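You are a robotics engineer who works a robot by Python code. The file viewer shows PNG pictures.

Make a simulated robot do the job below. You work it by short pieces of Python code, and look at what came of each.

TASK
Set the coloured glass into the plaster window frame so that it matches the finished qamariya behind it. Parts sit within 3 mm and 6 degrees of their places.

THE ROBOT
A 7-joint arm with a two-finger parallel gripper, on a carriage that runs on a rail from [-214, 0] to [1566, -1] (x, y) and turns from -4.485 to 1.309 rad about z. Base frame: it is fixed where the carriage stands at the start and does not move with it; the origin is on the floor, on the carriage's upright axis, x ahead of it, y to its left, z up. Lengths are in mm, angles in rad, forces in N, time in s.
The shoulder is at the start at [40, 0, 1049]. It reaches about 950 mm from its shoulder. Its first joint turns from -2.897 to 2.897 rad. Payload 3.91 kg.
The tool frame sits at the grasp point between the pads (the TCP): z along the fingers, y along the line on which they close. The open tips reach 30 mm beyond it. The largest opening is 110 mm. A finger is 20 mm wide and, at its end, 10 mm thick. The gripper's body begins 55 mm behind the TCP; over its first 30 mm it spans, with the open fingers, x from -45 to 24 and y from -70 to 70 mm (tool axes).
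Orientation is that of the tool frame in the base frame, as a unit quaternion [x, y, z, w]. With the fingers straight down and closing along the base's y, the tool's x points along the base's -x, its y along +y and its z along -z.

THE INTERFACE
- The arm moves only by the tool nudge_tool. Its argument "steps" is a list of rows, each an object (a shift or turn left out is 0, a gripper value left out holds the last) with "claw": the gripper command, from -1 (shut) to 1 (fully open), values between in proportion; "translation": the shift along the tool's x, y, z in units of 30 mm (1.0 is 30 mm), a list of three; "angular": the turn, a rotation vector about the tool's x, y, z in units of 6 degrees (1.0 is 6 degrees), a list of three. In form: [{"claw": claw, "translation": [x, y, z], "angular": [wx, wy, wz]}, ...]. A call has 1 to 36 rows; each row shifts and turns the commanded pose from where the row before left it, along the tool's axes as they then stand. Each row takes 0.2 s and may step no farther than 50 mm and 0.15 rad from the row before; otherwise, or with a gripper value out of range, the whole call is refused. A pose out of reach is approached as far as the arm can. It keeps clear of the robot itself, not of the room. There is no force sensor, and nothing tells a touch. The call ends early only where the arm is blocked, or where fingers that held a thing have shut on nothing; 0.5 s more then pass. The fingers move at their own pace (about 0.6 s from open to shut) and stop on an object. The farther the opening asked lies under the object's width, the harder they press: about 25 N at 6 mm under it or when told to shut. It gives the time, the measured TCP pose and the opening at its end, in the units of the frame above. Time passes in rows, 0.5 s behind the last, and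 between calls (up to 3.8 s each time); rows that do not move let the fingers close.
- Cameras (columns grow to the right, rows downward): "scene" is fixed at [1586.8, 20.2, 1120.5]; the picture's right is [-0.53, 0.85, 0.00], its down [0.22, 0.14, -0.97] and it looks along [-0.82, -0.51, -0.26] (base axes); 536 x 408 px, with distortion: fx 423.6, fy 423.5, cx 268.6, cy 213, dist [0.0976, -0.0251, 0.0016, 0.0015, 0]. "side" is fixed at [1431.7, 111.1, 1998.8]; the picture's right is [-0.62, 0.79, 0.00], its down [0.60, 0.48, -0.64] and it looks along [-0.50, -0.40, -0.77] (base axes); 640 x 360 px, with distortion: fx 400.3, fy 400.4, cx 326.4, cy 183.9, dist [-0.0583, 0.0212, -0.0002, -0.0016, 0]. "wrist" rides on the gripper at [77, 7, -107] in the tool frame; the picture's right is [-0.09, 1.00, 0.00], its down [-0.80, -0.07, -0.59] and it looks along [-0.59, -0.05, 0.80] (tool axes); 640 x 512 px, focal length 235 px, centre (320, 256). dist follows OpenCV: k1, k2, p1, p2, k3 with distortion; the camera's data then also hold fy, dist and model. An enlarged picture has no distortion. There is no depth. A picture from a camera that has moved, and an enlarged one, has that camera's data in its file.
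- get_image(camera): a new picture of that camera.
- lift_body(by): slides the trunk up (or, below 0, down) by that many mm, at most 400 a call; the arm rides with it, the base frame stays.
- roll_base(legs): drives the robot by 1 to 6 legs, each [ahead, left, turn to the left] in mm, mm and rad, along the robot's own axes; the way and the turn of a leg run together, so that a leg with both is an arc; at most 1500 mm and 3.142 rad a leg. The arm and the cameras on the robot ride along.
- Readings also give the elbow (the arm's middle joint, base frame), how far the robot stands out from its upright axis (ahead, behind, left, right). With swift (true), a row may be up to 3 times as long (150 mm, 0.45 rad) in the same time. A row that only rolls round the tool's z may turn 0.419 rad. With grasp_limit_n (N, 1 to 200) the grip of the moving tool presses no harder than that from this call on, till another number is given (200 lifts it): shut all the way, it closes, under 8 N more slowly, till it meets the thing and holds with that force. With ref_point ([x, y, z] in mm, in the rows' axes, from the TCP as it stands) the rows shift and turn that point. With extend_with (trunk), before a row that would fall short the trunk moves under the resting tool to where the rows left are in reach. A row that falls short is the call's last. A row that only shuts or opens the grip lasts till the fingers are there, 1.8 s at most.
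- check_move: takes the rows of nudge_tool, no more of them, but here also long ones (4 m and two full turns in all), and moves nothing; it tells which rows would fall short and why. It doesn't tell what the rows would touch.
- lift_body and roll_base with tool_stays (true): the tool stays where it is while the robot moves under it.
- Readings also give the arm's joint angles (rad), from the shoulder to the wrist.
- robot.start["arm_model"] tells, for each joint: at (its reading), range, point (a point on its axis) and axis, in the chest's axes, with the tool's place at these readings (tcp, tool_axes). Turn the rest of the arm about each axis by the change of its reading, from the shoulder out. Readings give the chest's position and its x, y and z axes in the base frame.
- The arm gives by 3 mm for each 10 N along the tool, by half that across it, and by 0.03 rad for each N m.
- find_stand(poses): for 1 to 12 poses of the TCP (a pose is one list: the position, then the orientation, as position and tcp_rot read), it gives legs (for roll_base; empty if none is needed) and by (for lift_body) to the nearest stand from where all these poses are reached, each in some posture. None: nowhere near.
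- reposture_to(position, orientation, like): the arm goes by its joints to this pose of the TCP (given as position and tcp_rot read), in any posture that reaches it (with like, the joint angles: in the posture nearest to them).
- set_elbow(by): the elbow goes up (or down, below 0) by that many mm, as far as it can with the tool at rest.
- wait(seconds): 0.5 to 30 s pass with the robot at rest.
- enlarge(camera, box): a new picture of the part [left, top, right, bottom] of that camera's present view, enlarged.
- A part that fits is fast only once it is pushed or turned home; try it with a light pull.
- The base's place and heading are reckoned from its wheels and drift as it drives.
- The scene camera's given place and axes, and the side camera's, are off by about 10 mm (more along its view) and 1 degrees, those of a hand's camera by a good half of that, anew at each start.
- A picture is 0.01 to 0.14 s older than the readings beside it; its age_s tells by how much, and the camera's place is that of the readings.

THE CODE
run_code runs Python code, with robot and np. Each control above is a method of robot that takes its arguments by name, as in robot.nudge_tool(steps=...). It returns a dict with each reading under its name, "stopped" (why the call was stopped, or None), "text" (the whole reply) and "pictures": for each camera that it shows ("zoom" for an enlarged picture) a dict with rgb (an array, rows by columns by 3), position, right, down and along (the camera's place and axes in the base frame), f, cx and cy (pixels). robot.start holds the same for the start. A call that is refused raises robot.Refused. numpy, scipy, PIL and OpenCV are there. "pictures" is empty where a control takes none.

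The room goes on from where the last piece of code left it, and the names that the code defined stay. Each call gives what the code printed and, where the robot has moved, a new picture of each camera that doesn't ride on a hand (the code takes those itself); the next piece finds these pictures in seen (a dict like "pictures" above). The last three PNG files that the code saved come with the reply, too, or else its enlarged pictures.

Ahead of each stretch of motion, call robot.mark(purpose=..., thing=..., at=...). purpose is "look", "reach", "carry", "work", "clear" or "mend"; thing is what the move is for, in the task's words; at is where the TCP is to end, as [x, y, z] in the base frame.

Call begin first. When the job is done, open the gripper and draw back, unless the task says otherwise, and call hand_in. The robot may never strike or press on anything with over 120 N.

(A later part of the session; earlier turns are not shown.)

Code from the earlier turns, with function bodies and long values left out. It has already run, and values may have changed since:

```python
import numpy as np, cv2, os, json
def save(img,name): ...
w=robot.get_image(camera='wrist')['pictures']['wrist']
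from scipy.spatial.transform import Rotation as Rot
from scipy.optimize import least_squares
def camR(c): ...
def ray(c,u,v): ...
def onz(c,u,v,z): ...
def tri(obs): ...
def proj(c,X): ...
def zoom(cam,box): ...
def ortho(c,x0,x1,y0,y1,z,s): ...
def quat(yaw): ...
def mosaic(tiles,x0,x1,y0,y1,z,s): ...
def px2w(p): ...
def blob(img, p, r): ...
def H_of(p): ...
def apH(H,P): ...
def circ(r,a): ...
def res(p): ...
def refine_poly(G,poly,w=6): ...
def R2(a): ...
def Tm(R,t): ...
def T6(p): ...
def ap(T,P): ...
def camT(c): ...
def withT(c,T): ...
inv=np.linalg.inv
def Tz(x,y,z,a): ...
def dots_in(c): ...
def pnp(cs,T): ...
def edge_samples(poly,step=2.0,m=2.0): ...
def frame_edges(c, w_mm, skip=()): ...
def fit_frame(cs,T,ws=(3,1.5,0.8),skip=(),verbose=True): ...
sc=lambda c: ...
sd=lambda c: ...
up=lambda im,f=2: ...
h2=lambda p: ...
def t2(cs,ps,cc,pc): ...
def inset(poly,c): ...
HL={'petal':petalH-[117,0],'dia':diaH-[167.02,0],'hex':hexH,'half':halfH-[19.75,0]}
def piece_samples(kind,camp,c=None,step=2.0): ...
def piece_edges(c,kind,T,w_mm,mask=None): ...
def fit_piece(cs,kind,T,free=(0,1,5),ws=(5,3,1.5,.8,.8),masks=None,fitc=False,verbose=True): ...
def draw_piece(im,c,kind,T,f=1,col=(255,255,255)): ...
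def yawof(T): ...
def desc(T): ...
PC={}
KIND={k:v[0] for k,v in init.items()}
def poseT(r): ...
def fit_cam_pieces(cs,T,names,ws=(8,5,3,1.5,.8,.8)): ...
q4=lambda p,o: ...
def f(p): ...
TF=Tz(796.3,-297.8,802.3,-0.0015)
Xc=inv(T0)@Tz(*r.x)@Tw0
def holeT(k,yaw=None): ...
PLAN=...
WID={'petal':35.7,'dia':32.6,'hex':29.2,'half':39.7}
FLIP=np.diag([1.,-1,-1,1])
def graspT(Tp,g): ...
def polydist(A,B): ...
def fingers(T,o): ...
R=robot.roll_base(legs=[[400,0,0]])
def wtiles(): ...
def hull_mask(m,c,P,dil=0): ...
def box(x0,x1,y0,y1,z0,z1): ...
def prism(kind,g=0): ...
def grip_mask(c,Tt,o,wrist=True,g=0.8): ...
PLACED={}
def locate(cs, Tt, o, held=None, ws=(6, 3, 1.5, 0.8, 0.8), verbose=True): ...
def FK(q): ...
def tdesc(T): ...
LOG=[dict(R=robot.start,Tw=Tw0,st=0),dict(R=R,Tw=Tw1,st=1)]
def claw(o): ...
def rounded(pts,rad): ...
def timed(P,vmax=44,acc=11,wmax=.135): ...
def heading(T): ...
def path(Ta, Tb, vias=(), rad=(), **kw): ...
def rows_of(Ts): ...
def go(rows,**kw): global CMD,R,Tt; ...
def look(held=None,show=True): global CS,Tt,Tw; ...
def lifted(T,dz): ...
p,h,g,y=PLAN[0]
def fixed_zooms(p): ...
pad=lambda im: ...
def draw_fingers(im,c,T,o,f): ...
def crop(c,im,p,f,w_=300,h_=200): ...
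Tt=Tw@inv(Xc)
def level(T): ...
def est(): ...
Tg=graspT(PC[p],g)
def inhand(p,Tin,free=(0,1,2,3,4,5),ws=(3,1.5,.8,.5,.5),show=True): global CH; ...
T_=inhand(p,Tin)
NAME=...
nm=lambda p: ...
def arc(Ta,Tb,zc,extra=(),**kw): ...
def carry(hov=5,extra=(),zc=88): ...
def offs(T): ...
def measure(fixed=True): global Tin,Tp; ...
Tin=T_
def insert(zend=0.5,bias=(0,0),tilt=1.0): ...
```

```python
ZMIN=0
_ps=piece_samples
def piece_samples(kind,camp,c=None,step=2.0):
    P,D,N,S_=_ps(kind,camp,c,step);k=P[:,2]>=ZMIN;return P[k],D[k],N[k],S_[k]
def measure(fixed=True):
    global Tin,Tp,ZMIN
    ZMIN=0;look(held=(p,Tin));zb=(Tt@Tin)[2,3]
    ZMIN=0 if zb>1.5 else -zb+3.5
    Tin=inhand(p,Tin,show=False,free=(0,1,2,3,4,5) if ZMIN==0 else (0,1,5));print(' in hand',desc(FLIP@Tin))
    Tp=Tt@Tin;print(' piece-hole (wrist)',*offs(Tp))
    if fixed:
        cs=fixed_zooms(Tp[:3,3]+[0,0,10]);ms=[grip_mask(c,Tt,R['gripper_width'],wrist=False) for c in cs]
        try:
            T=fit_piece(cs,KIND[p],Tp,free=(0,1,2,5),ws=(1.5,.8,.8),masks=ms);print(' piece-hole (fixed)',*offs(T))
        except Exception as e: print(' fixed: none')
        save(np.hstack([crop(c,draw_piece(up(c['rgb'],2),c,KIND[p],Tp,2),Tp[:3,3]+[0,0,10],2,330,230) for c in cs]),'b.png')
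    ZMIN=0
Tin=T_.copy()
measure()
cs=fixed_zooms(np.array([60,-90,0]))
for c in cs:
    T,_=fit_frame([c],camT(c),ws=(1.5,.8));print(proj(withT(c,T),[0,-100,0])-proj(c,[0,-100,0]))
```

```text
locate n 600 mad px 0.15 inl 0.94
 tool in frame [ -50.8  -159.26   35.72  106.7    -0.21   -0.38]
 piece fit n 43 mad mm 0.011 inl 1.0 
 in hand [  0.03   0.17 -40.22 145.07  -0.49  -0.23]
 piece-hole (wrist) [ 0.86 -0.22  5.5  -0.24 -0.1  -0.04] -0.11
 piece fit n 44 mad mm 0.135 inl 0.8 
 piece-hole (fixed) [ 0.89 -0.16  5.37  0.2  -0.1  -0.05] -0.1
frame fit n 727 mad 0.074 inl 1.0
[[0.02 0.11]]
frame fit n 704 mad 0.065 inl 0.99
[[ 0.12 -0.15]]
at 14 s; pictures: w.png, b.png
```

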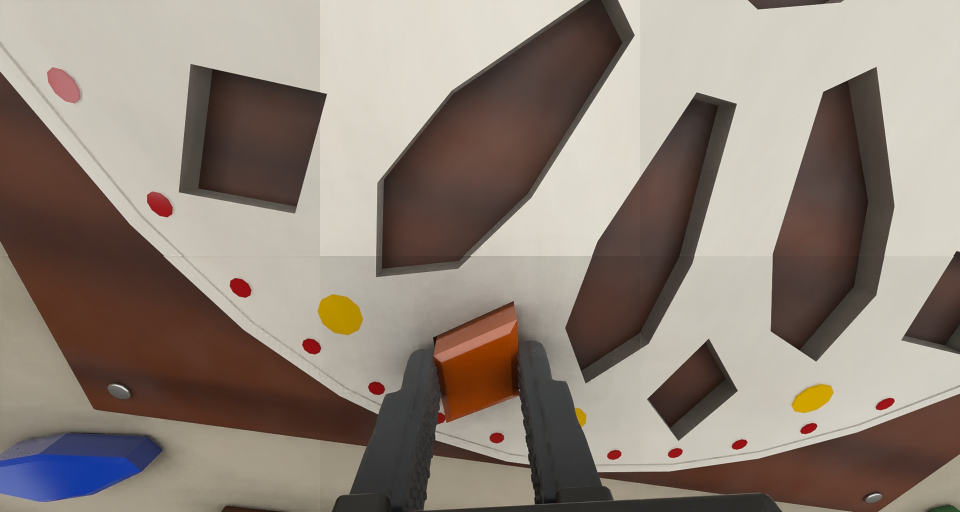

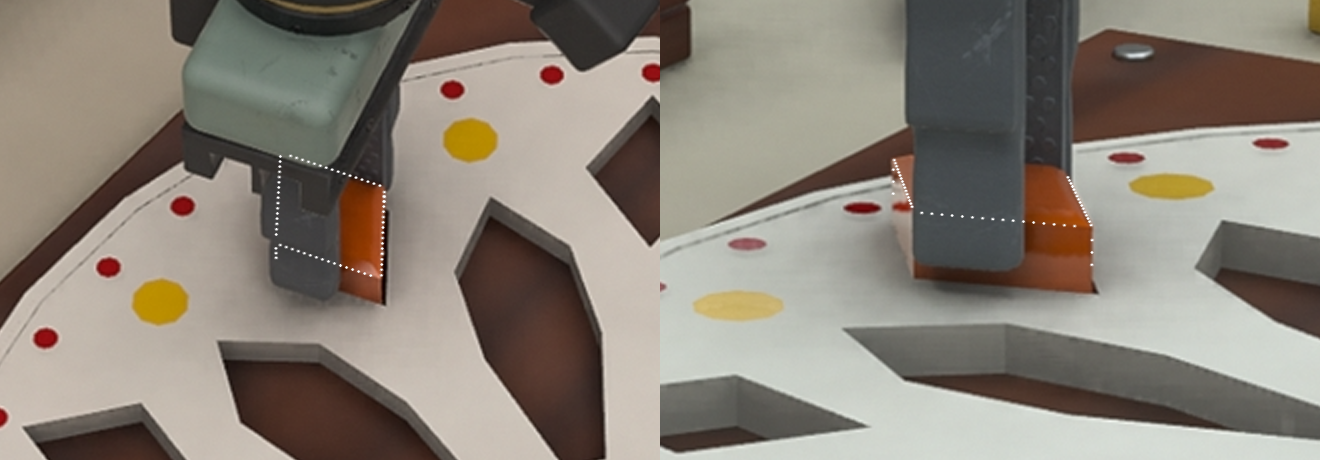

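```python
insert(zend=0.2,bias=(.4,0),tilt=0);measure()
upv=np.array([0,-.36,.933]);bk=np.array([0,-.933,-.36]);mc=np.array([-1,-355,19.6])
MOD=np.array([mc+r_*np.cos(a_)*np.array([1,0,0])+r_*np.sin(a_)*upv+t_*bk for r_ in np.arange(222,0,-8) for a_ in np.linspace(-.12,np.pi+.12,150) for t_ in (-3,6,14)])
def clearance(Ts,o):
    B=[(-11,11,-o/2-15,o/2+15,-55,30),(-25,25,-max(64,o/2+16),max(64,o/2+16),-110,-55),(-46,0,-22,22,-115,-55),(-45,45,-45,45,-260,-100),(20,105,-20,35,-150,-80)]
    best=1e9
    for T in Ts:
        Q=ap(inv(T),MOD)
        for b_ in B:
            lo=np.array(b_[::2]);hi=np.array(b_[1::2]);best=min(best,np.linalg.norm(np.maximum(0,np.maximum(lo-Q,Q-hi)),axis=1).min())
    return round(best,1)
for i,(p_,h_,g_,y_) in enumerate(PLAN):
    if i==0: continue
    A_=graspT(holeT(PLAN[i-1][1],PLAN[i-1][3]),PLAN[i-1][2]);B_=graspT(PC[p_],g_);C_=graspT(holeT(h_,y_),g_)
    print(p_,len(arc(A_,B_,88)),clearance(arc(A_,B_,88),55),len(arc(B_,C_,88)),clearance(arc(B_,C_,88),40))
```

```text
t 14.6 rows 3 stopped None grip 32.3 q [0.574, 0.864, -0.572, 1.688, 0.635, 0.787, -0.173] chest z 1049.0
 read [ 749.5  -455.8   832.    106.51   -0.27   -0.37] cmd [ 746.92 -453.7   831.81  106.75   -0.52   -0.21]
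 locate n 575 mad px 0.15 inl 0.95
 tool in frame [ -51.82 -160.13   30.63  106.68   -0.2    -0.4 ]
 piece fit n 39 mad mm 0.023 inl 1.0 
 in hand [  0.03   0.13 -40.22 145.07  -0.49  -0.23]
 piece-hole (wrist) [-0.12 -1.08  0.4  -0.25 -0.1  -0.02] -0.09
 piece fit n 43 mad mm 0.108 inl 0.86 
 piece-hole (fixed) [-0.16 -0.95  0.2   0.3  -0.1  -0.03] -0.03
purple1 17 21.2 18 56.1
halfY 14 278.0 28 276.1
green1 19 148.3 23 134.1
blue1 23 37.4 22 102.5
blueP 15 34.5 17 34.5
red2 16 195.7 18 195.7
green2 16 79.7 19 79.7
red1 15 13.7 17 14.7
orange2 21 1.1 16 8.9
blue2 17 157.2 17 213.5
purple2 18 31.7 19 59.9
at 15 s; pictures: scene, side, w.png, b.png
```

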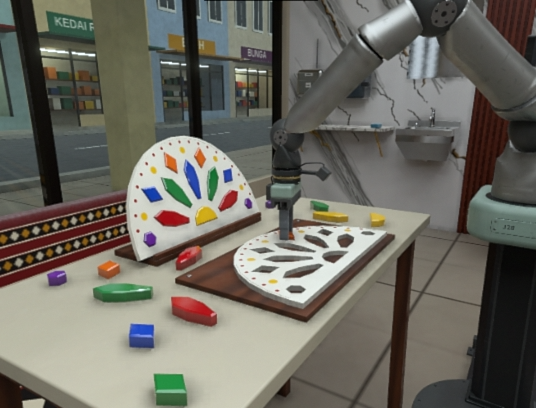

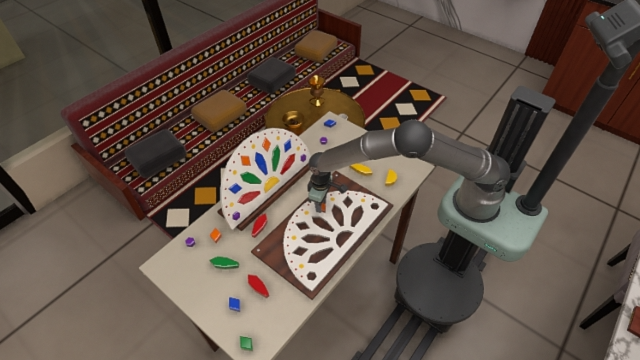

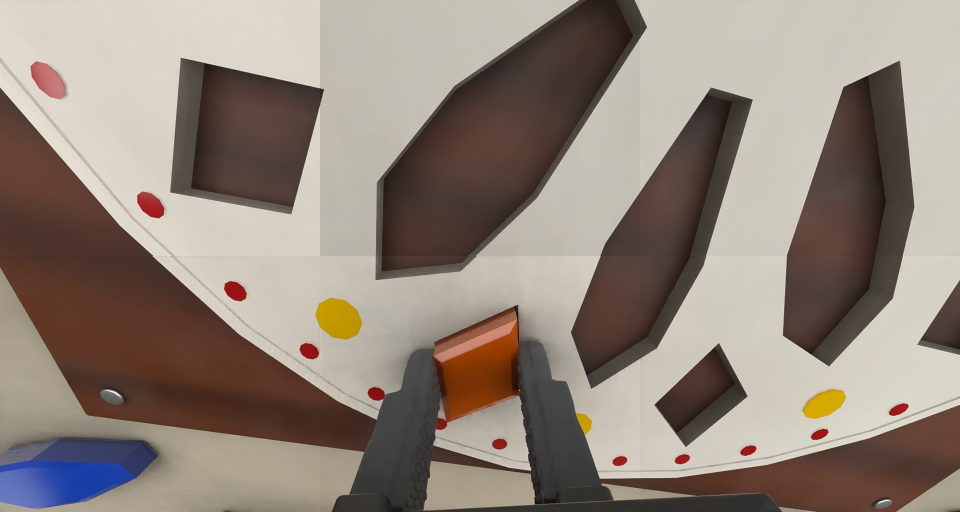

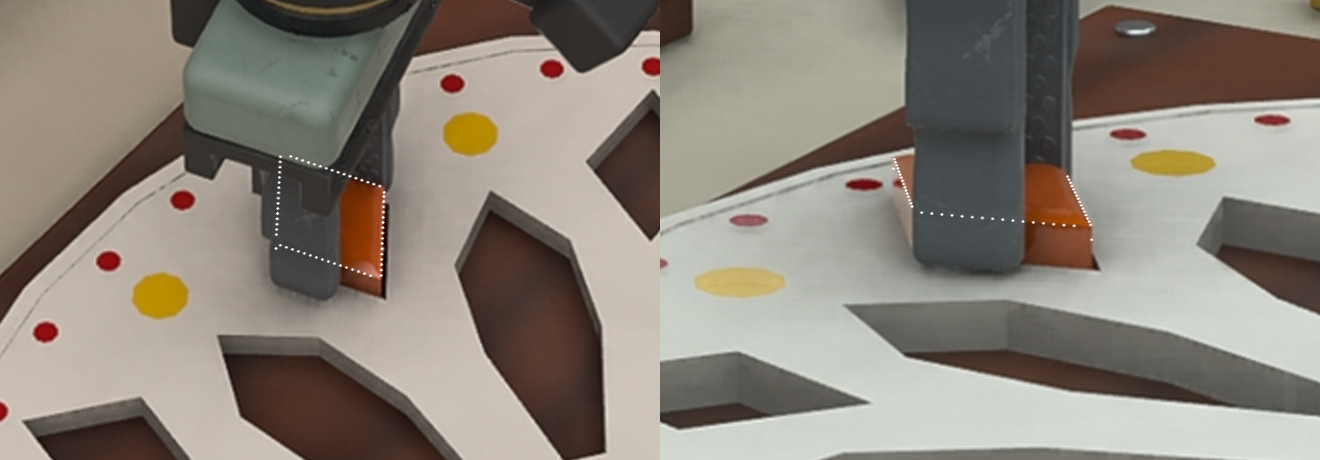

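```python
TIPZ=12.0
def release():
    PC[p]=Tz(*Tp[:2,3],-10,yawof(Tp));PLACED[p]=h
    robot.mark(purpose='clear',thing=nm(p),at=(TF@lifted(Tt,30))[:3,3].tolist())
    go([{'claw':claw(WID[KIND[p]]+7)}])
def reach(i,extra=(),o=None,hov=16,zc=85,shift=(0,0)):
    global p,h,g,y,Tg,SH
    p,h,g,y=PLAN[i];SH=Tz(*shift,0,0);Tg=graspT(PC[p]@SH,g);o=o or WID[KIND[p]]+18
    Ts=arc(est(),lifted(Tg,hov),zc,extra);rows=rows_of(Ts);rows[4]['claw']=claw(o)
    ck=robot.check_move(steps=rows)['text'];assert ck.startswith('every row'),ck
    cl=clearance(Ts,o);print('clear of model',cl);assert cl>7
    robot.mark(purpose='reach',thing=nm(p),at=(TF@Tg)[:3,3].tolist())
    go(rows);look();print(' target',tdesc(Tg));verify_target()
def verify_target():
    Ti=inhand(p,inv(Tt)@PC[p],free=(0,1,5),ws=(4,2,1,.6));print(' target piece shift',desc(Tt@Ti)-desc(PC[p]))
    save(draw_piece(CH['rgb'].copy(),CH,KIND[p],Ti),'a.png')
def grasp(off=(0,0,0)):
    global Tin
    T=Tg.copy();T[:3,3]+=off;a=est()
    Ts=path(a,T,vias=[(*T[:2,3],a[2,3]-6,1)],rad=[(3,3)],acc=5)
    go(rows_of(Ts)+[{},{'claw':-1}])
    Tin=inv(Tt)@PC[p];look(held=(p,Tin),show=False);Tin=inv(Tt)@PC[p];Tin[1,3]=0
    Tin=inhand(p,Tin,free=(0,1,5),show=False);print(' in hand',desc(FLIP@Tin))
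    Tin=inhand(p,Tin,show=False);print(' in hand',desc(FLIP@Tin));save(draw_piece(CH['rgb'].copy(),CH,KIND[p],Tin),'a.png')
    assert abs(R['gripper_width']-WID[KIND[p]])<2.5
release();reach(1,extra=[(-275,-290,85,.7)])
```

```text
t 15.2 rows 1 stopped None grip 39.1 q [0.574, 0.864, -0.572, 1.688, 0.635, 0.787, -0.173] chest z 1049.0
 read [ 749.6  -455.8   831.8   106.51   -0.27   -0.37] cmd [ 746.92 -453.7   831.81  106.75   -0.52   -0.21]
clear of model 45.2
t 18.7 rows 16 stopped None grip 47.2 q [1.22, 1.173, -0.702, 1.065, 0.717, 1.129, 0.086] chest z 1049.3
 read [ 457.8  -675.5   836.8    66.17    0.      0.  ] cmd [ 456.66 -675.4   838.12   66.31   -0.06    0.33]
 locate n 188 mad px 0.36 inl 0.72
 tool in frame [-340.47 -379.65   35.19   66.41    0.33    0.69]
 target [-340.82 -380.37   20.     66.25    0.      0.  ]
 piece fit n 56 mad mm 0.073 inl 1.0 
 target piece shift [ 0.09  0.   -0.   -0.11  0.    0.  ]
at 19 s; pictures: scene, side, w.png, a.png
```

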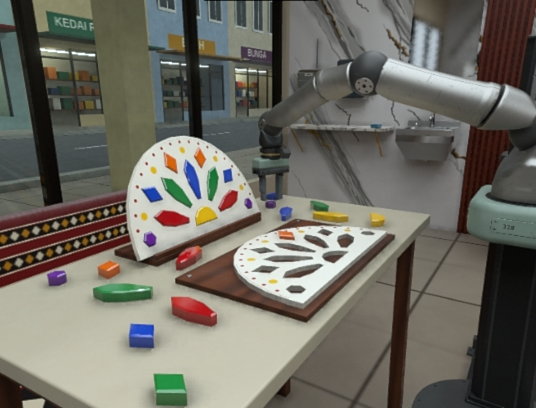

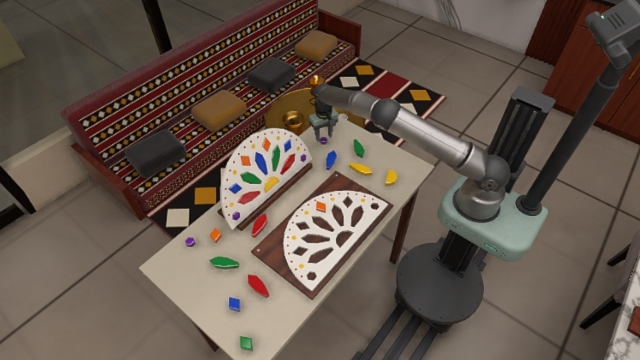

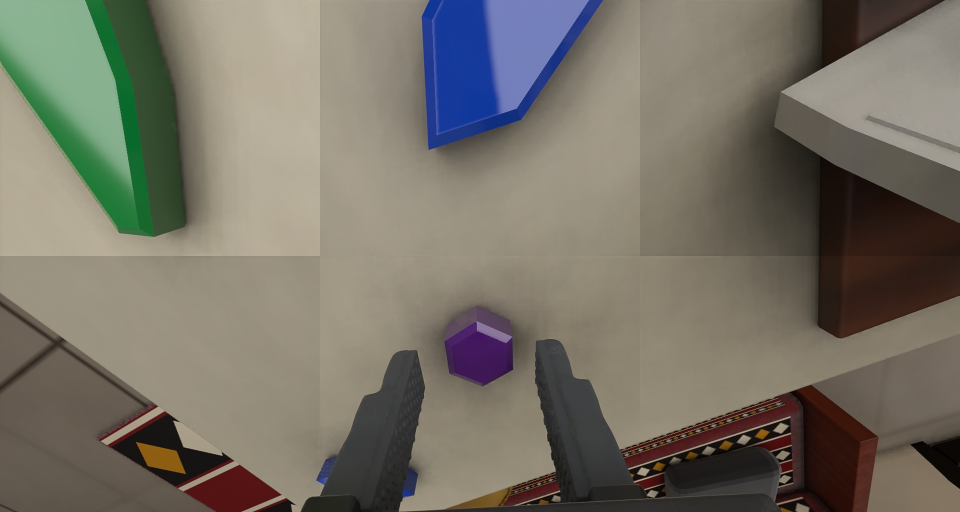

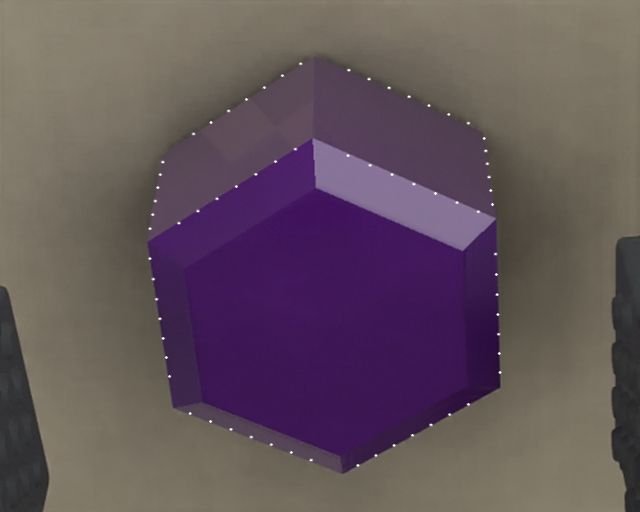

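```python
def locate(cs,Tt,o,held=None,ws=(5,2.5,1.5,.8,.8),verbose=True):
    T=Tt@Xc;e0=(tdesc(poseT(R))[4:]+tdesc(FK(R['joint angles']))[4:])/2+[.04,.03]
    for w_ in ws:
        obs=[]
        for c in cs:
            cc=withT(c,T);m=grip_mask(withT(c,Xc),np.eye(4),o,g=2)
            if held is not None: hull_mask(m,withT(c,Xc),ap(held[1],prism(KIND[held[0]],3)))
            for k in PC:
                if (held is not None and k==held[0]) or k in PLACED: continue
                d=(PC[k][:3,3]-cc['position'])
                if d@cc['along']<40 or np.linalg.norm(d)>520: continue
                e=piece_edges(cc,KIND[k],PC[k],w_,m)
                if len(e):
                    e=e[:,:8].copy();e[:,:3]=ap(PC[k],e[:,:3]);obs.append((c,e,k))
            for k in PLACED: hull_mask(m,cc,ap(PC[k],prism(KIND[k],3)))
            e=frame_edges(cc,min(w_,3),skip=[h for h in PLACED.values()] if len(PLACED)<12 else ())
            if len(e):
                e=e[m[e[:,4].astype(int),e[:,3].astype(int)]==0]
                if len(e): obs.append((c,e,'frame'))
            for k in PLACED:
                if k not in SURE or (PC[k][:3,3]-cc['position'])@cc['along']<40: continue
                m2=grip_mask(withT(c,Xc),np.eye(4),o,g=2)
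                if held is not None: hull_mask(m2,withT(c,Xc),ap(held[1],prism(KIND[held[0]],3)))
                e=piece_edges(cc,KIND[k],PC[k],min(w_,2),m2);e=e[e[:,8]<=1]
                if len(e):
                    e=e[:,:8].copy();e[:,:3]=ap(PC[k],e[:,:3]);obs.append((c,e,k))
        rr=lambda p,c,e:((proj(withT(c,T@T6(p)),e[:,:3])-e[:,3:5])*e[:,5:7]).sum(1)
        f=lambda p:np.concatenate([rr(p,c,e)*(1 if k=='frame' else .6) for c,e,k in obs]+[np.tile((tdesc(T@T6(p)@inv(Xc))[4:]-e0)*3,40)])
        r=least_squares(f,np.zeros(6),x_scale=[1,1,1,.003,.003,.003],loss='cauchy',f_scale=w_*.7);T=T@T6(r.x)
    if verbose:
        S_={}
        for c,e,k in obs: S_.setdefault(k,[]).extend(np.abs(rr(np.zeros(6),c,e)))
        print(' locate',{k:(len(v),round(float(np.median(v)),2)) for k,v in S_.items()})
    return T
SURE=set()
def survey(names=None,show=False):
    global ZMIN
    ims=[]
    for k in (names or PC):
        cs=fixed_zooms(PC[k][:3,3]+[0,0,12]);ms=[grip_mask(c,Tt,R['gripper_width'],wrist=False) for c in cs]
        ZMIN=13 if k in PLACED else 0
        try:
            T=fit_piece(cs,KIND[k],PC[k],free=(0,1,5),ws=(2,1,.8),masks=ms,verbose=False)
            T6_=fit_piece(cs,KIND[k],T,free=(0,1,2,3,4,5),ws=(1.5,.8),masks=ms)
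            ref=holeT(PLACED[k],[q[3] for q in PLAN if q[0]==k][0]) if k in PLACED else PC[k]
            d=desc(T6_)-desc(ref);d[3]=(d[3]+180)%360-180;print('  ',k,'from hole' if k in PLACED else 'moved',d)
            if k in PLACED: PC[k]=T;SURE.add(k)
        except Exception as e: print(k,'hidden');T=PC[k]
        ims.append(np.vstack([crop(c,draw_piece(c['rgb'].copy(),c,KIND[k],T),T[:3,3]+[0,0,12],1,130,90) for c in cs]));ZMIN=0
    if show:
        while len(ims)>5 and len(ims)%5: ims.append(ims[0]*0)
        save(np.vstack([np.hstack(ims[i:i+5]) for i in range(0,len(ims),5)]),'s.png')
LOG.pop();look(show=False);survey(['orange1','blueP','green1','purple1'],show=True)
```

```text
locate {'green1': (90, 1.11), 'blueP': (44, 0.34), 'purple1': (56, 0.48)}
 tool in frame [-340.88 -379.66   35.7    66.41   -0.01    0.18]
 piece fit n 120 mad mm 0.041 inl 0.86 
   orange1 from hole [-0.04 -0.89 -0.05 -0.03  0.19  0.01]
 piece fit n 313 mad mm 0.056 inl 0.84 
   blueP moved [-0.06  0.01  0.01  0.04 -0.03 -0.07]
 piece fit n 286 mad mm 0.075 inl 0.81 
   green1 moved [-0.1  -0.11 -0.04 -0.03 -0.02 -0.11]
 piece fit n 116 mad mm 0.088 inl 0.88 
   purple1 moved [ 0.26  0.06  0.18 -0.78 -0.09  0.2 ]
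at 19 s; pictures: s.png
```

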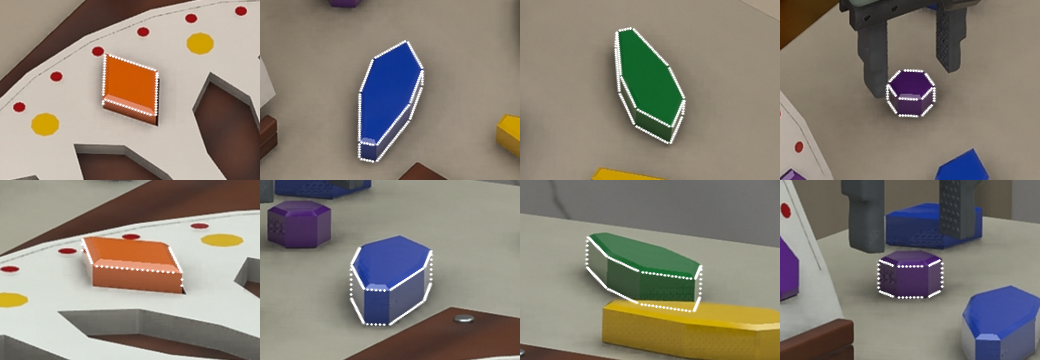

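```python
def est(): return Tt.copy()
grasp();carry(hov=4);measure()
```

```text
t 20.6 rows 6 stopped None grip 28.6 q [1.227, 1.197, -0.691, 1.056, 0.723, 1.112, 0.087] chest z 1049.3
 read [ 458.2  -677.7   821.2    66.17   -0.06    0.1 ] cmd [ 456.68 -676.09  822.34   66.15   -0.04    0.15]
 locate {'green1': (70, 0.26), 'blueP': (41, 0.16), 'blue1': (22, 0.24)}
 tool in frame [-340.35 -380.61   19.14   66.48   -0.06    0.13]
 piece fit n 29 mad mm 0.027 inl 1.0 
 in hand [ -0.42  -0.03 -41.14 -59.85  -0.08  -0.11]
 piece fit n 28 mad mm 0.021 inl 1.0 
 in hand [  0.61  -2.02 -41.19 -57.61  -5.14  -0.71]
t 24.5 rows 17 stopped None grip 28.6 q [0.255, 0.63, -0.853, 2.328, 0.784, 0.569, 0.41] chest z 1050.2
 read [ 620.6  -305.    849.1    57.53    2.24    4.5 ] cmd [ 619.83 -302.34  848.45   57.4     2.16    4.74]
 locate {'frame': (311, 0.18), 'halfY': (57, 0.13), 'yellowP': (10, 0.17), 'orange1': (48, 0.49)}
 tool in frame [-179.6    -9.89   46.62   57.69    2.31    4.58]
 piece fit n 44 mad mm 0.009 inl 1.0 
 in hand [ -0.44   0.07 -41.07 -60.33   0.23  -0.23]
 piece-hole (wrist) [-1.71 -2.01 15.74 -2.71  5.35  0.03] -1.99
 piece fit n 44 mad mm 0.069 inl 1.0 
 piece-hole (fixed) [-1.63 -1.73 15.9  -3.05  5.35 -0.01] -1.83
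at 24 s; pictures: scene, side, a.png, w.png, b.png
```

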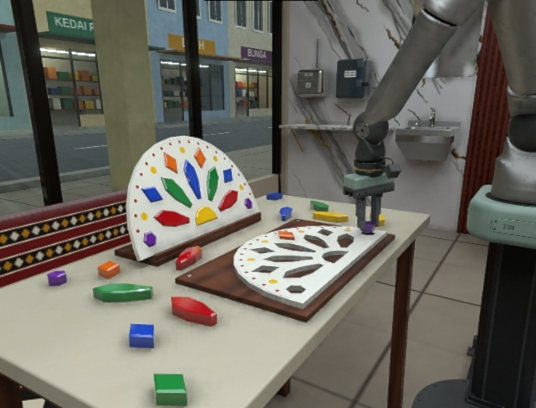

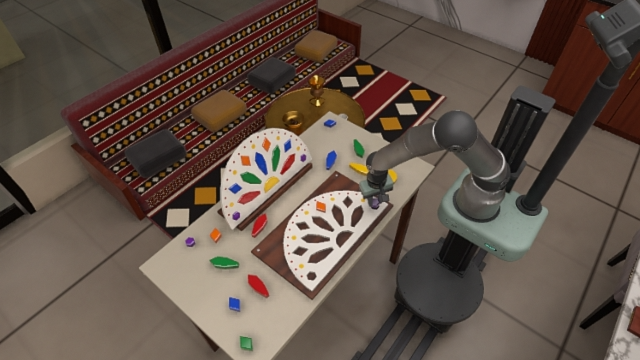

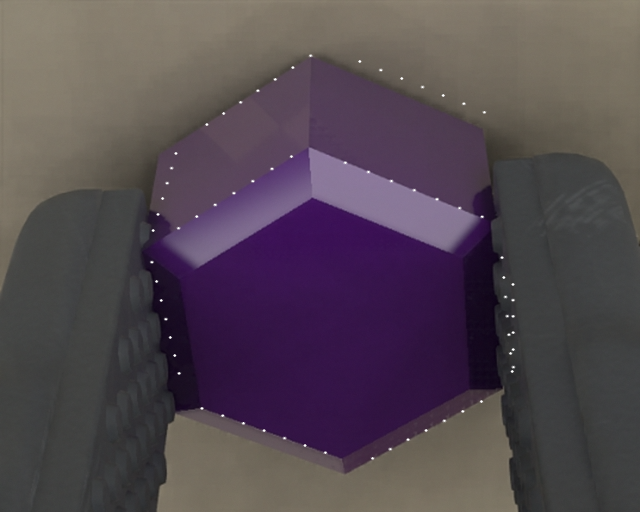

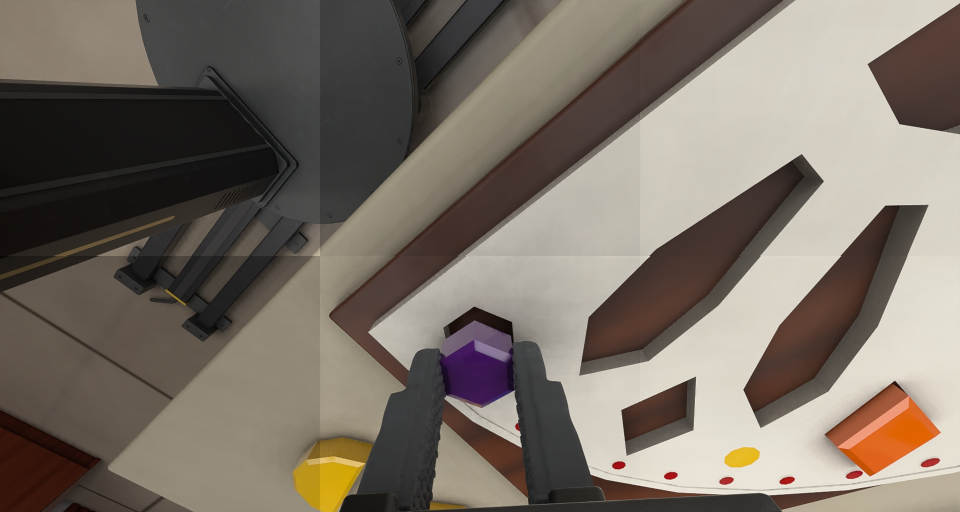

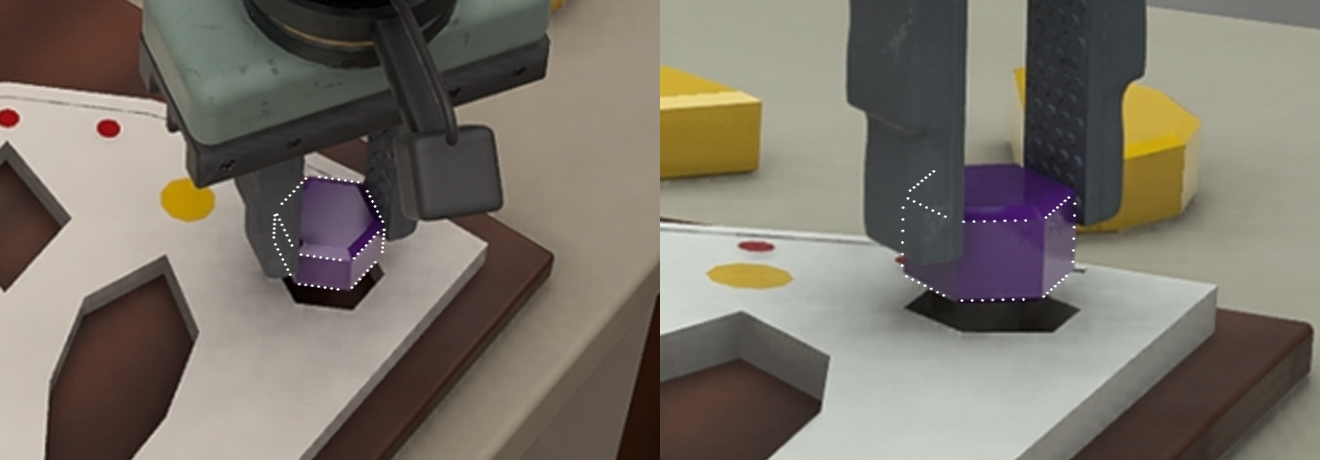

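```python
def grasp(off=(0,0,0)):
    global Tin
    T=Tg.copy();T[:3,3]+=off;a=est()
    Ts=path(a,T,vias=[(*T[:2,3],a[2,3]-6,1)],rad=[(3,3)],acc=5)
    go(rows_of(Ts)+[{'claw':-1}])
    Tin=inv(Tt)@PC[p];look(held=(p,Tin),show=False);Tin=inv(Tt)@PC[p];Tin[1,3]=0
    Tin=inhand(p,Tin,free=(0,1,5),show=False);d=desc(FLIP@Tin);print(' in hand',d)
    save(draw_piece(CH['rgb'].copy(),CH,KIND[p],Tin),'a.png')
    assert abs(R['gripper_width']-WID[KIND[p]])<2.5 and abs((d[3]+g+180)%360-180)<1.5 and abs(d[1])<1
Tb=lifted(holeT(h,y),12.5)@inv(Tin);D=inv(Tt)@Tb;v=np.r_[D[:3,3],Rot.from_matrix(D[:3,:3]).as_rotvec()]
go(rows_of([Tt@T6(v*u) for u in (0,.35,.75,1)]));measure()
```

```text
t 25.4 rows 3 stopped None grip 28.6 q [0.382, 0.567, -0.749, 2.372, 0.881, 0.506, 0.23] chest z 1050.2
 read [ 618.   -300.7   846.     59.65   -0.57    0.07] cmd [ 617.71 -300.09  845.4    60.02   -0.47    0.07]
 locate {'frame': (348, 0.14), 'halfY': (60, 0.32), 'orange1': (48, 0.65)}
 tool in frame [-182.48   -6.79   43.06   59.87   -0.53    0.1 ]
 piece fit n 44 mad mm 0.009 inl 1.0 
 in hand [ -0.33   0.12 -40.9  -60.4    0.34  -0.16]
 piece-hole (wrist) [-0.78  1.19 12.16 -0.52  0.16  0.35] -0.59
 piece fit n 58 mad mm 0.063 inl 0.83 
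 piece-hole (fixed) [-0.39  1.33 12.31 -0.22  0.15  0.35] -0.61
at 25 s; pictures: scene, side, w.png, b.png
```

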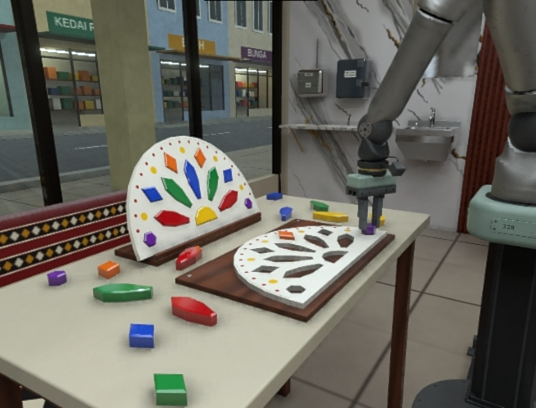

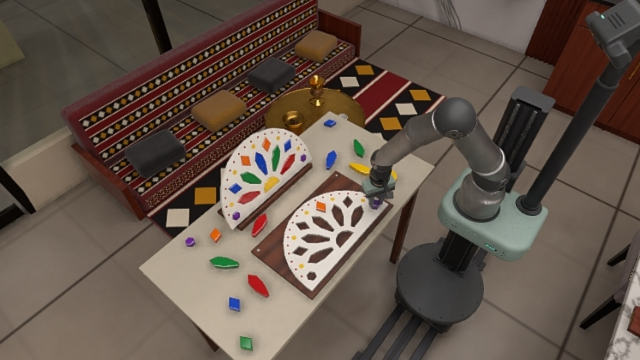

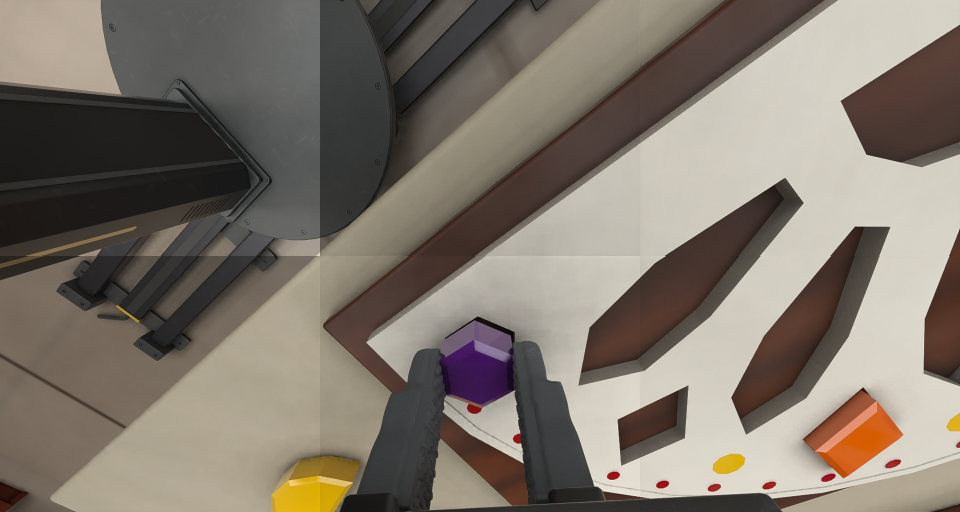

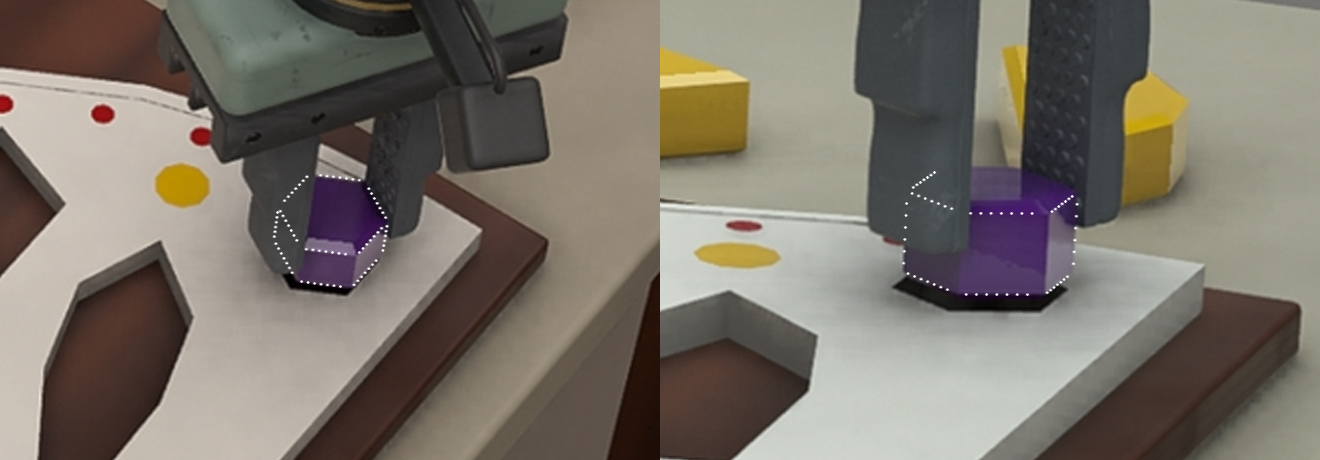

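```python
insert(zend=0.4,bias=(-.3,.1),tilt=0);measure()
```

```text
t 26.7 rows 5 stopped None grip 28.6 q [0.421, 0.593, -0.702, 2.365, 0.922, 0.482, 0.185] chest z 1050.2
 read [ 620.   -303.9   834.3    60.51   -0.67    0.01] cmd [ 618.19 -301.2   833.58   60.54   -0.47    0.07]
 locate {'frame': (321, 0.13), 'halfY': (55, 0.24), 'orange1': (47, 0.72)}
 tool in frame [-180.84   -8.13   31.27   60.72   -0.56    0.1 ]
 piece fit n 27 mad mm 0.01 inl 1.0 
 in hand [ -0.34   0.11 -40.9  -60.23   0.34  -0.16]
 piece-hole (wrist) [ 0.87 -0.14  0.37  0.5   0.14  0.38] -0.15
 piece fit n 21 mad mm 0.036 inl 1.0 
 piece-hole (fixed) [ 0.84 -0.07  0.42 -0.07  0.15  0.38] -0.03
at 27 s; pictures: scene, side, w.png, b.png
```

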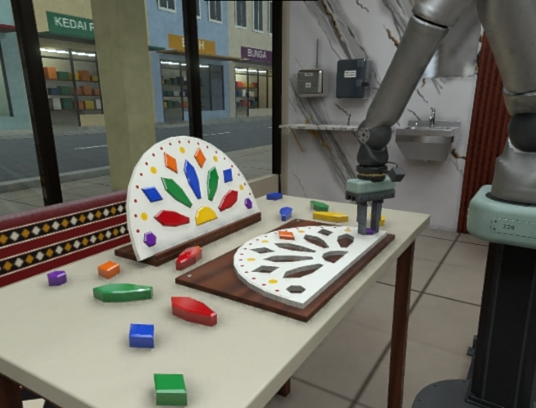

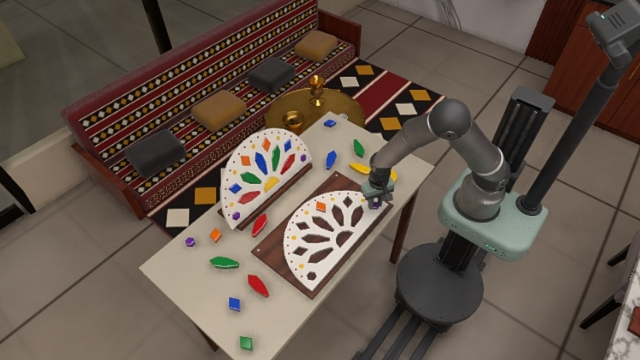

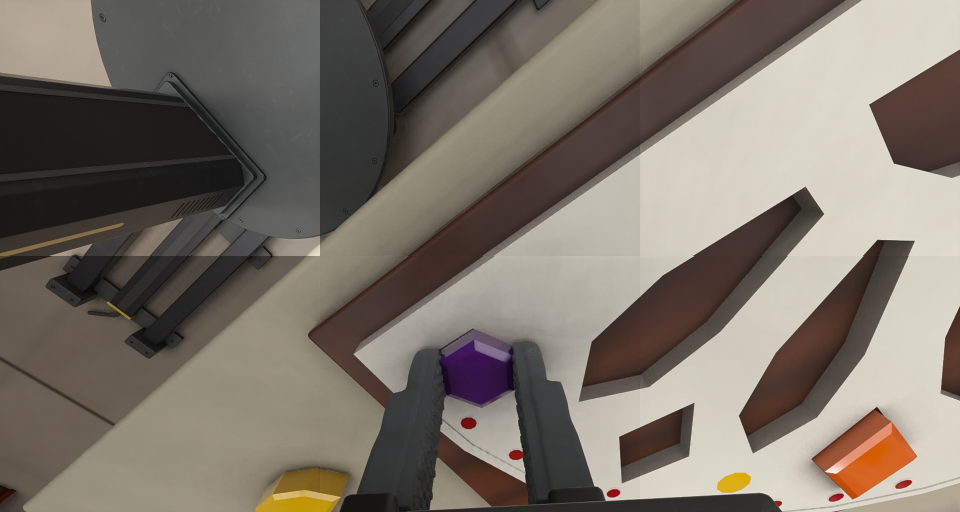

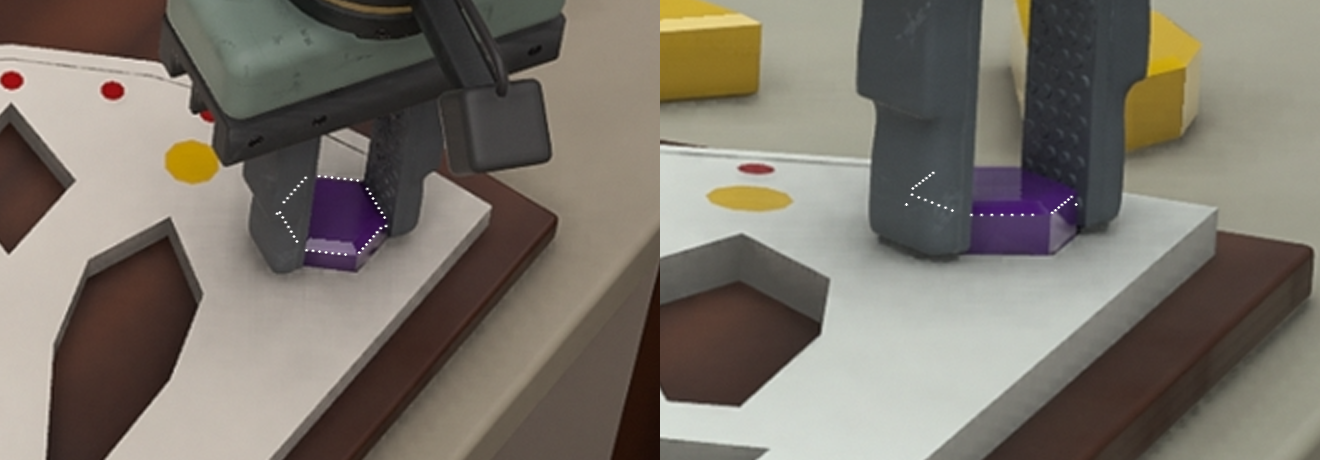

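```python
release();reach(2,zc=75);survey(['purple1'])
```

```text
t 27.3 rows 1 stopped None grip 36.5 q [0.421, 0.593, -0.702, 2.365, 0.922, 0.482, 0.185] chest z 1050.2
 read [ 620.1  -303.9   834.3    60.51   -0.67    0.01] cmd [ 618.19 -301.2   833.58   60.54   -0.47    0.07]
clear of model 282.8
t 30.1 rows 12 stopped None grip 57.4 q [0.773, 0.618, -0.855, 2.431, 1.077, 0.525, 0.211] chest z 1050.0
 read [ 453.7  -329.7   837.5    22.15   -0.18   -0.27] cmd [ 452.5  -328.95  838.42   22.      0.05   -0.08]
 locate {'halfY': (117, 0.21), 'yellowP': (146, 0.31), 'green1': (82, 0.31), 'blueP': (22, 0.59)}
 tool in frame [-345.71  -35.14   35.21   22.27   -0.12   -0.29]
 target [-345.53  -36.27   20.     22.18    0.      0.  ]
 piece fit n 123 mad mm 0.04 inl 1.0 
 target piece shift [-0.11 -0.08 -0.    0.07  0.    0.  ]
 piece fit n 77 mad mm 0.047 inl 0.94 
   purple1 from hole [ 0.76 -0.19 -0.05  0.36  0.11 -0.03]
at 30 s; pictures: scene, side, w.png, a.png
```

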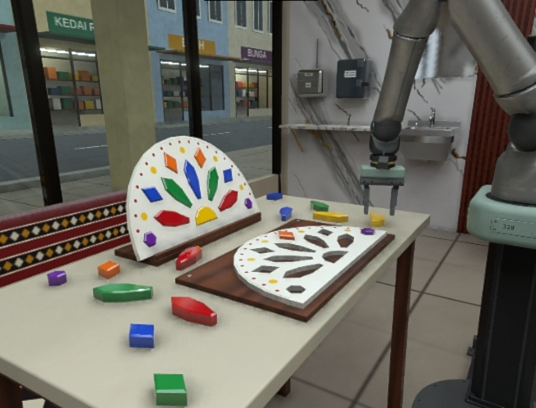

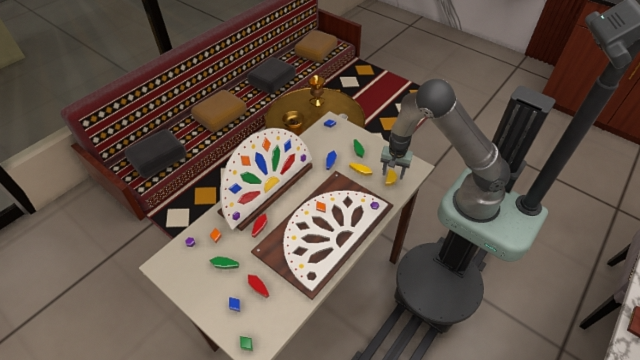

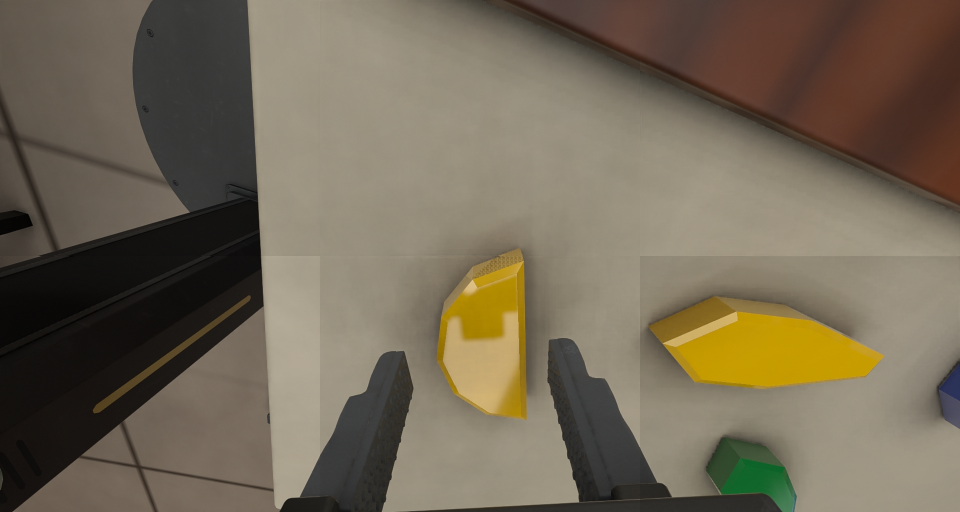

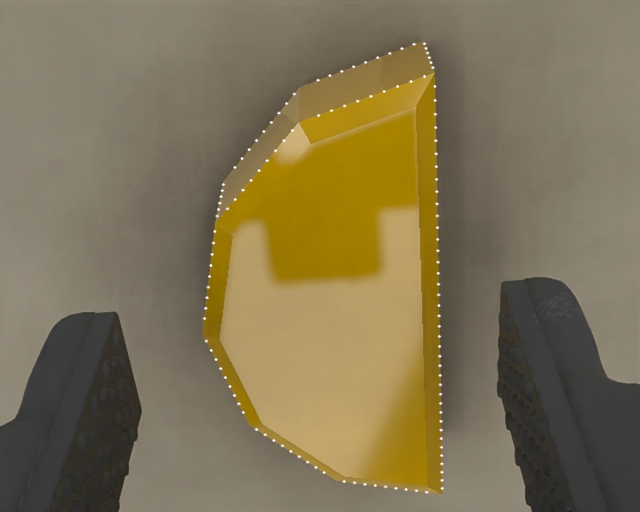

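```python
grasp();carry(hov=4);measure()
```

```text
t 32.2 rows 5 stopped None grip 39.3 q [0.813, 0.656, -0.806, 2.421, 1.127, 0.51, 0.18] chest z 1049.9
 read [ 453.9  -331.3   823.4    21.68   -0.06    0.34] cmd [ 452.62 -330.06  823.13   21.91    0.17    0.21]
 locate {'yellowP': (146, 0.17), 'green1': (60, 0.38)}
 tool in frame [-345.95  -36.61   21.07   21.92   -0.07    0.3 ]
 piece fit n 101 mad mm 0.069 inl 1.0 
 in hand [  0.26   0.1  -43.07  90.33   0.3    0.07]
t 37.9 rows 27 stopped None grip 39.2 q [0.461, 0.639, -0.309, 1.96, 0.314, 0.585, -0.974] chest z 1049.7
 read [ 800.8  -314.5   848.9   179.77   -0.23    0.69] cmd [ 800.69 -312.77  848.09  179.66   -0.25    0.48]
 locate {'frame': (426, 0.1), 'orange1': (62, 0.99), 'red1': (47, 1.12)}
 tool in frame [  2.1  -18.67  46.59 179.86  -0.15   0.77]
 piece fit n 99 mad mm 0.02 inl 1.0 
 in hand [  0.58   0.1  -42.42  90.43   0.3   -0.14]
 piece-hole (wrist) [ 1.41  0.41 14.17  0.29 -0.47 -0.3 ] -0.47
 piece fit n 152 mad mm 0.042 inl 0.97 
 piece-hole (fixed) [ 1.6   0.65 14.39  0.19 -0.47 -0.3 ] -0.6
at 38 s; pictures: scene, side, a.png, w.png, b.png
```

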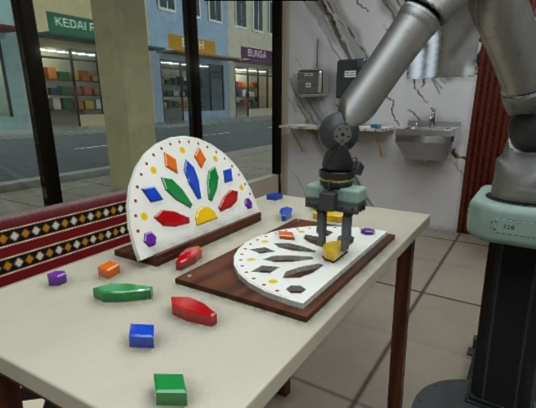

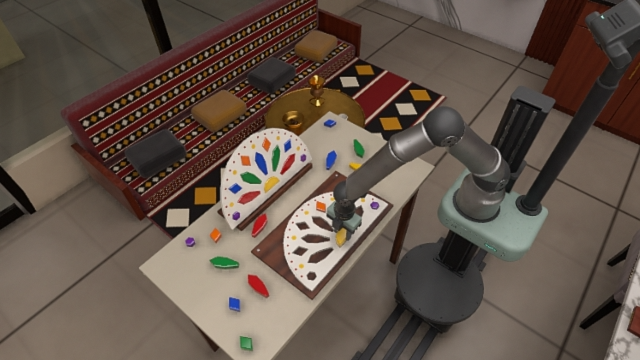

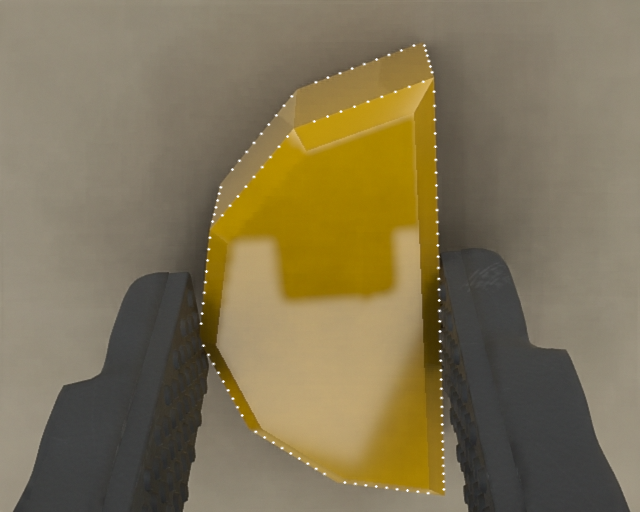

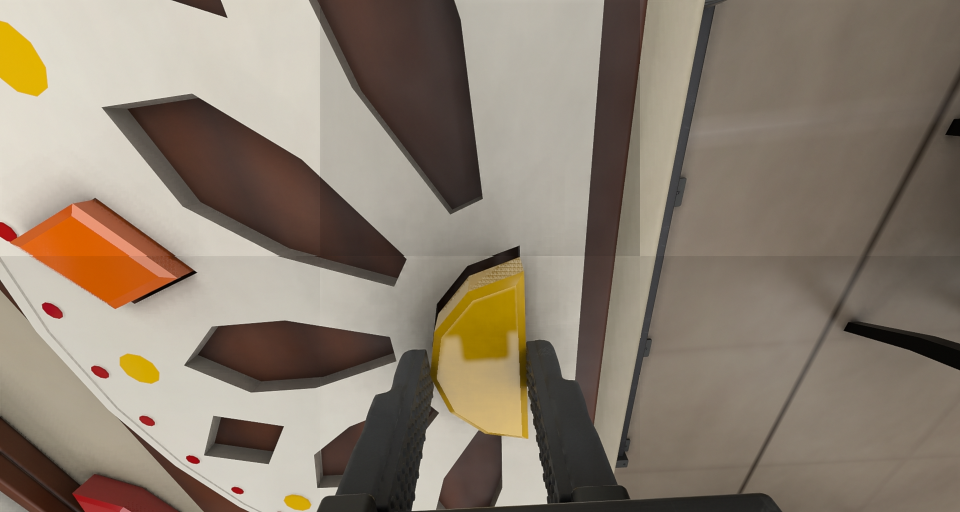

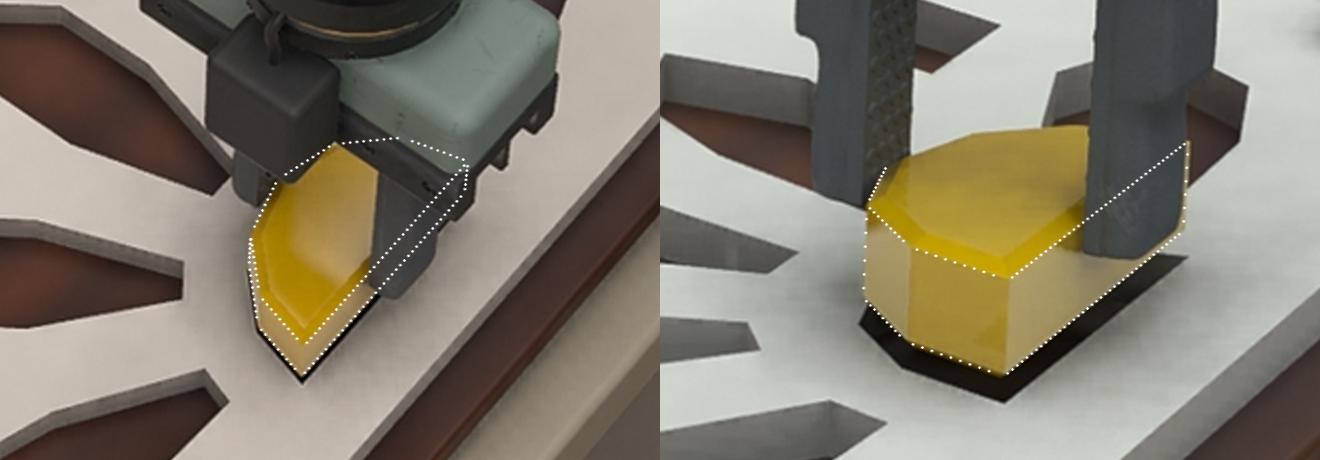

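```python
insert(zend=0.3,bias=(.3,0),tilt=0);measure()
```

```text
t 39.5 rows 6 stopped None grip 39.2 q [0.473, 0.665, -0.295, 1.962, 0.326, 0.555, -0.977] chest z 1049.7
 read [ 800.   -314.4   834.4   179.08   -0.22    0.69] cmd [ 799.55 -313.11  834.15  179.37   -0.25    0.48]
 locate {'frame': (397, 0.09), 'orange1': (39, 0.71), 'red1': (20, 1.25)}
 tool in frame [  0.67 -18.69  33.32 179.32  -0.12   0.75]
 piece fit n 73 mad mm 0.027 inl 1.0 
 in hand [  0.59   0.1  -42.42  90.43   0.3   -0.14]
 piece-hole (wrist) [-0.02  0.41  0.91 -0.25 -0.45 -0.26] 0.15
 piece fit n 66 mad mm 0.049 inl 0.92 
 piece-hole (fixed) [ 0.12  0.42  0.9  -0.29 -0.45 -0.26] 0.12
at 40 s; pictures: scene, side, w.png, b.png
```

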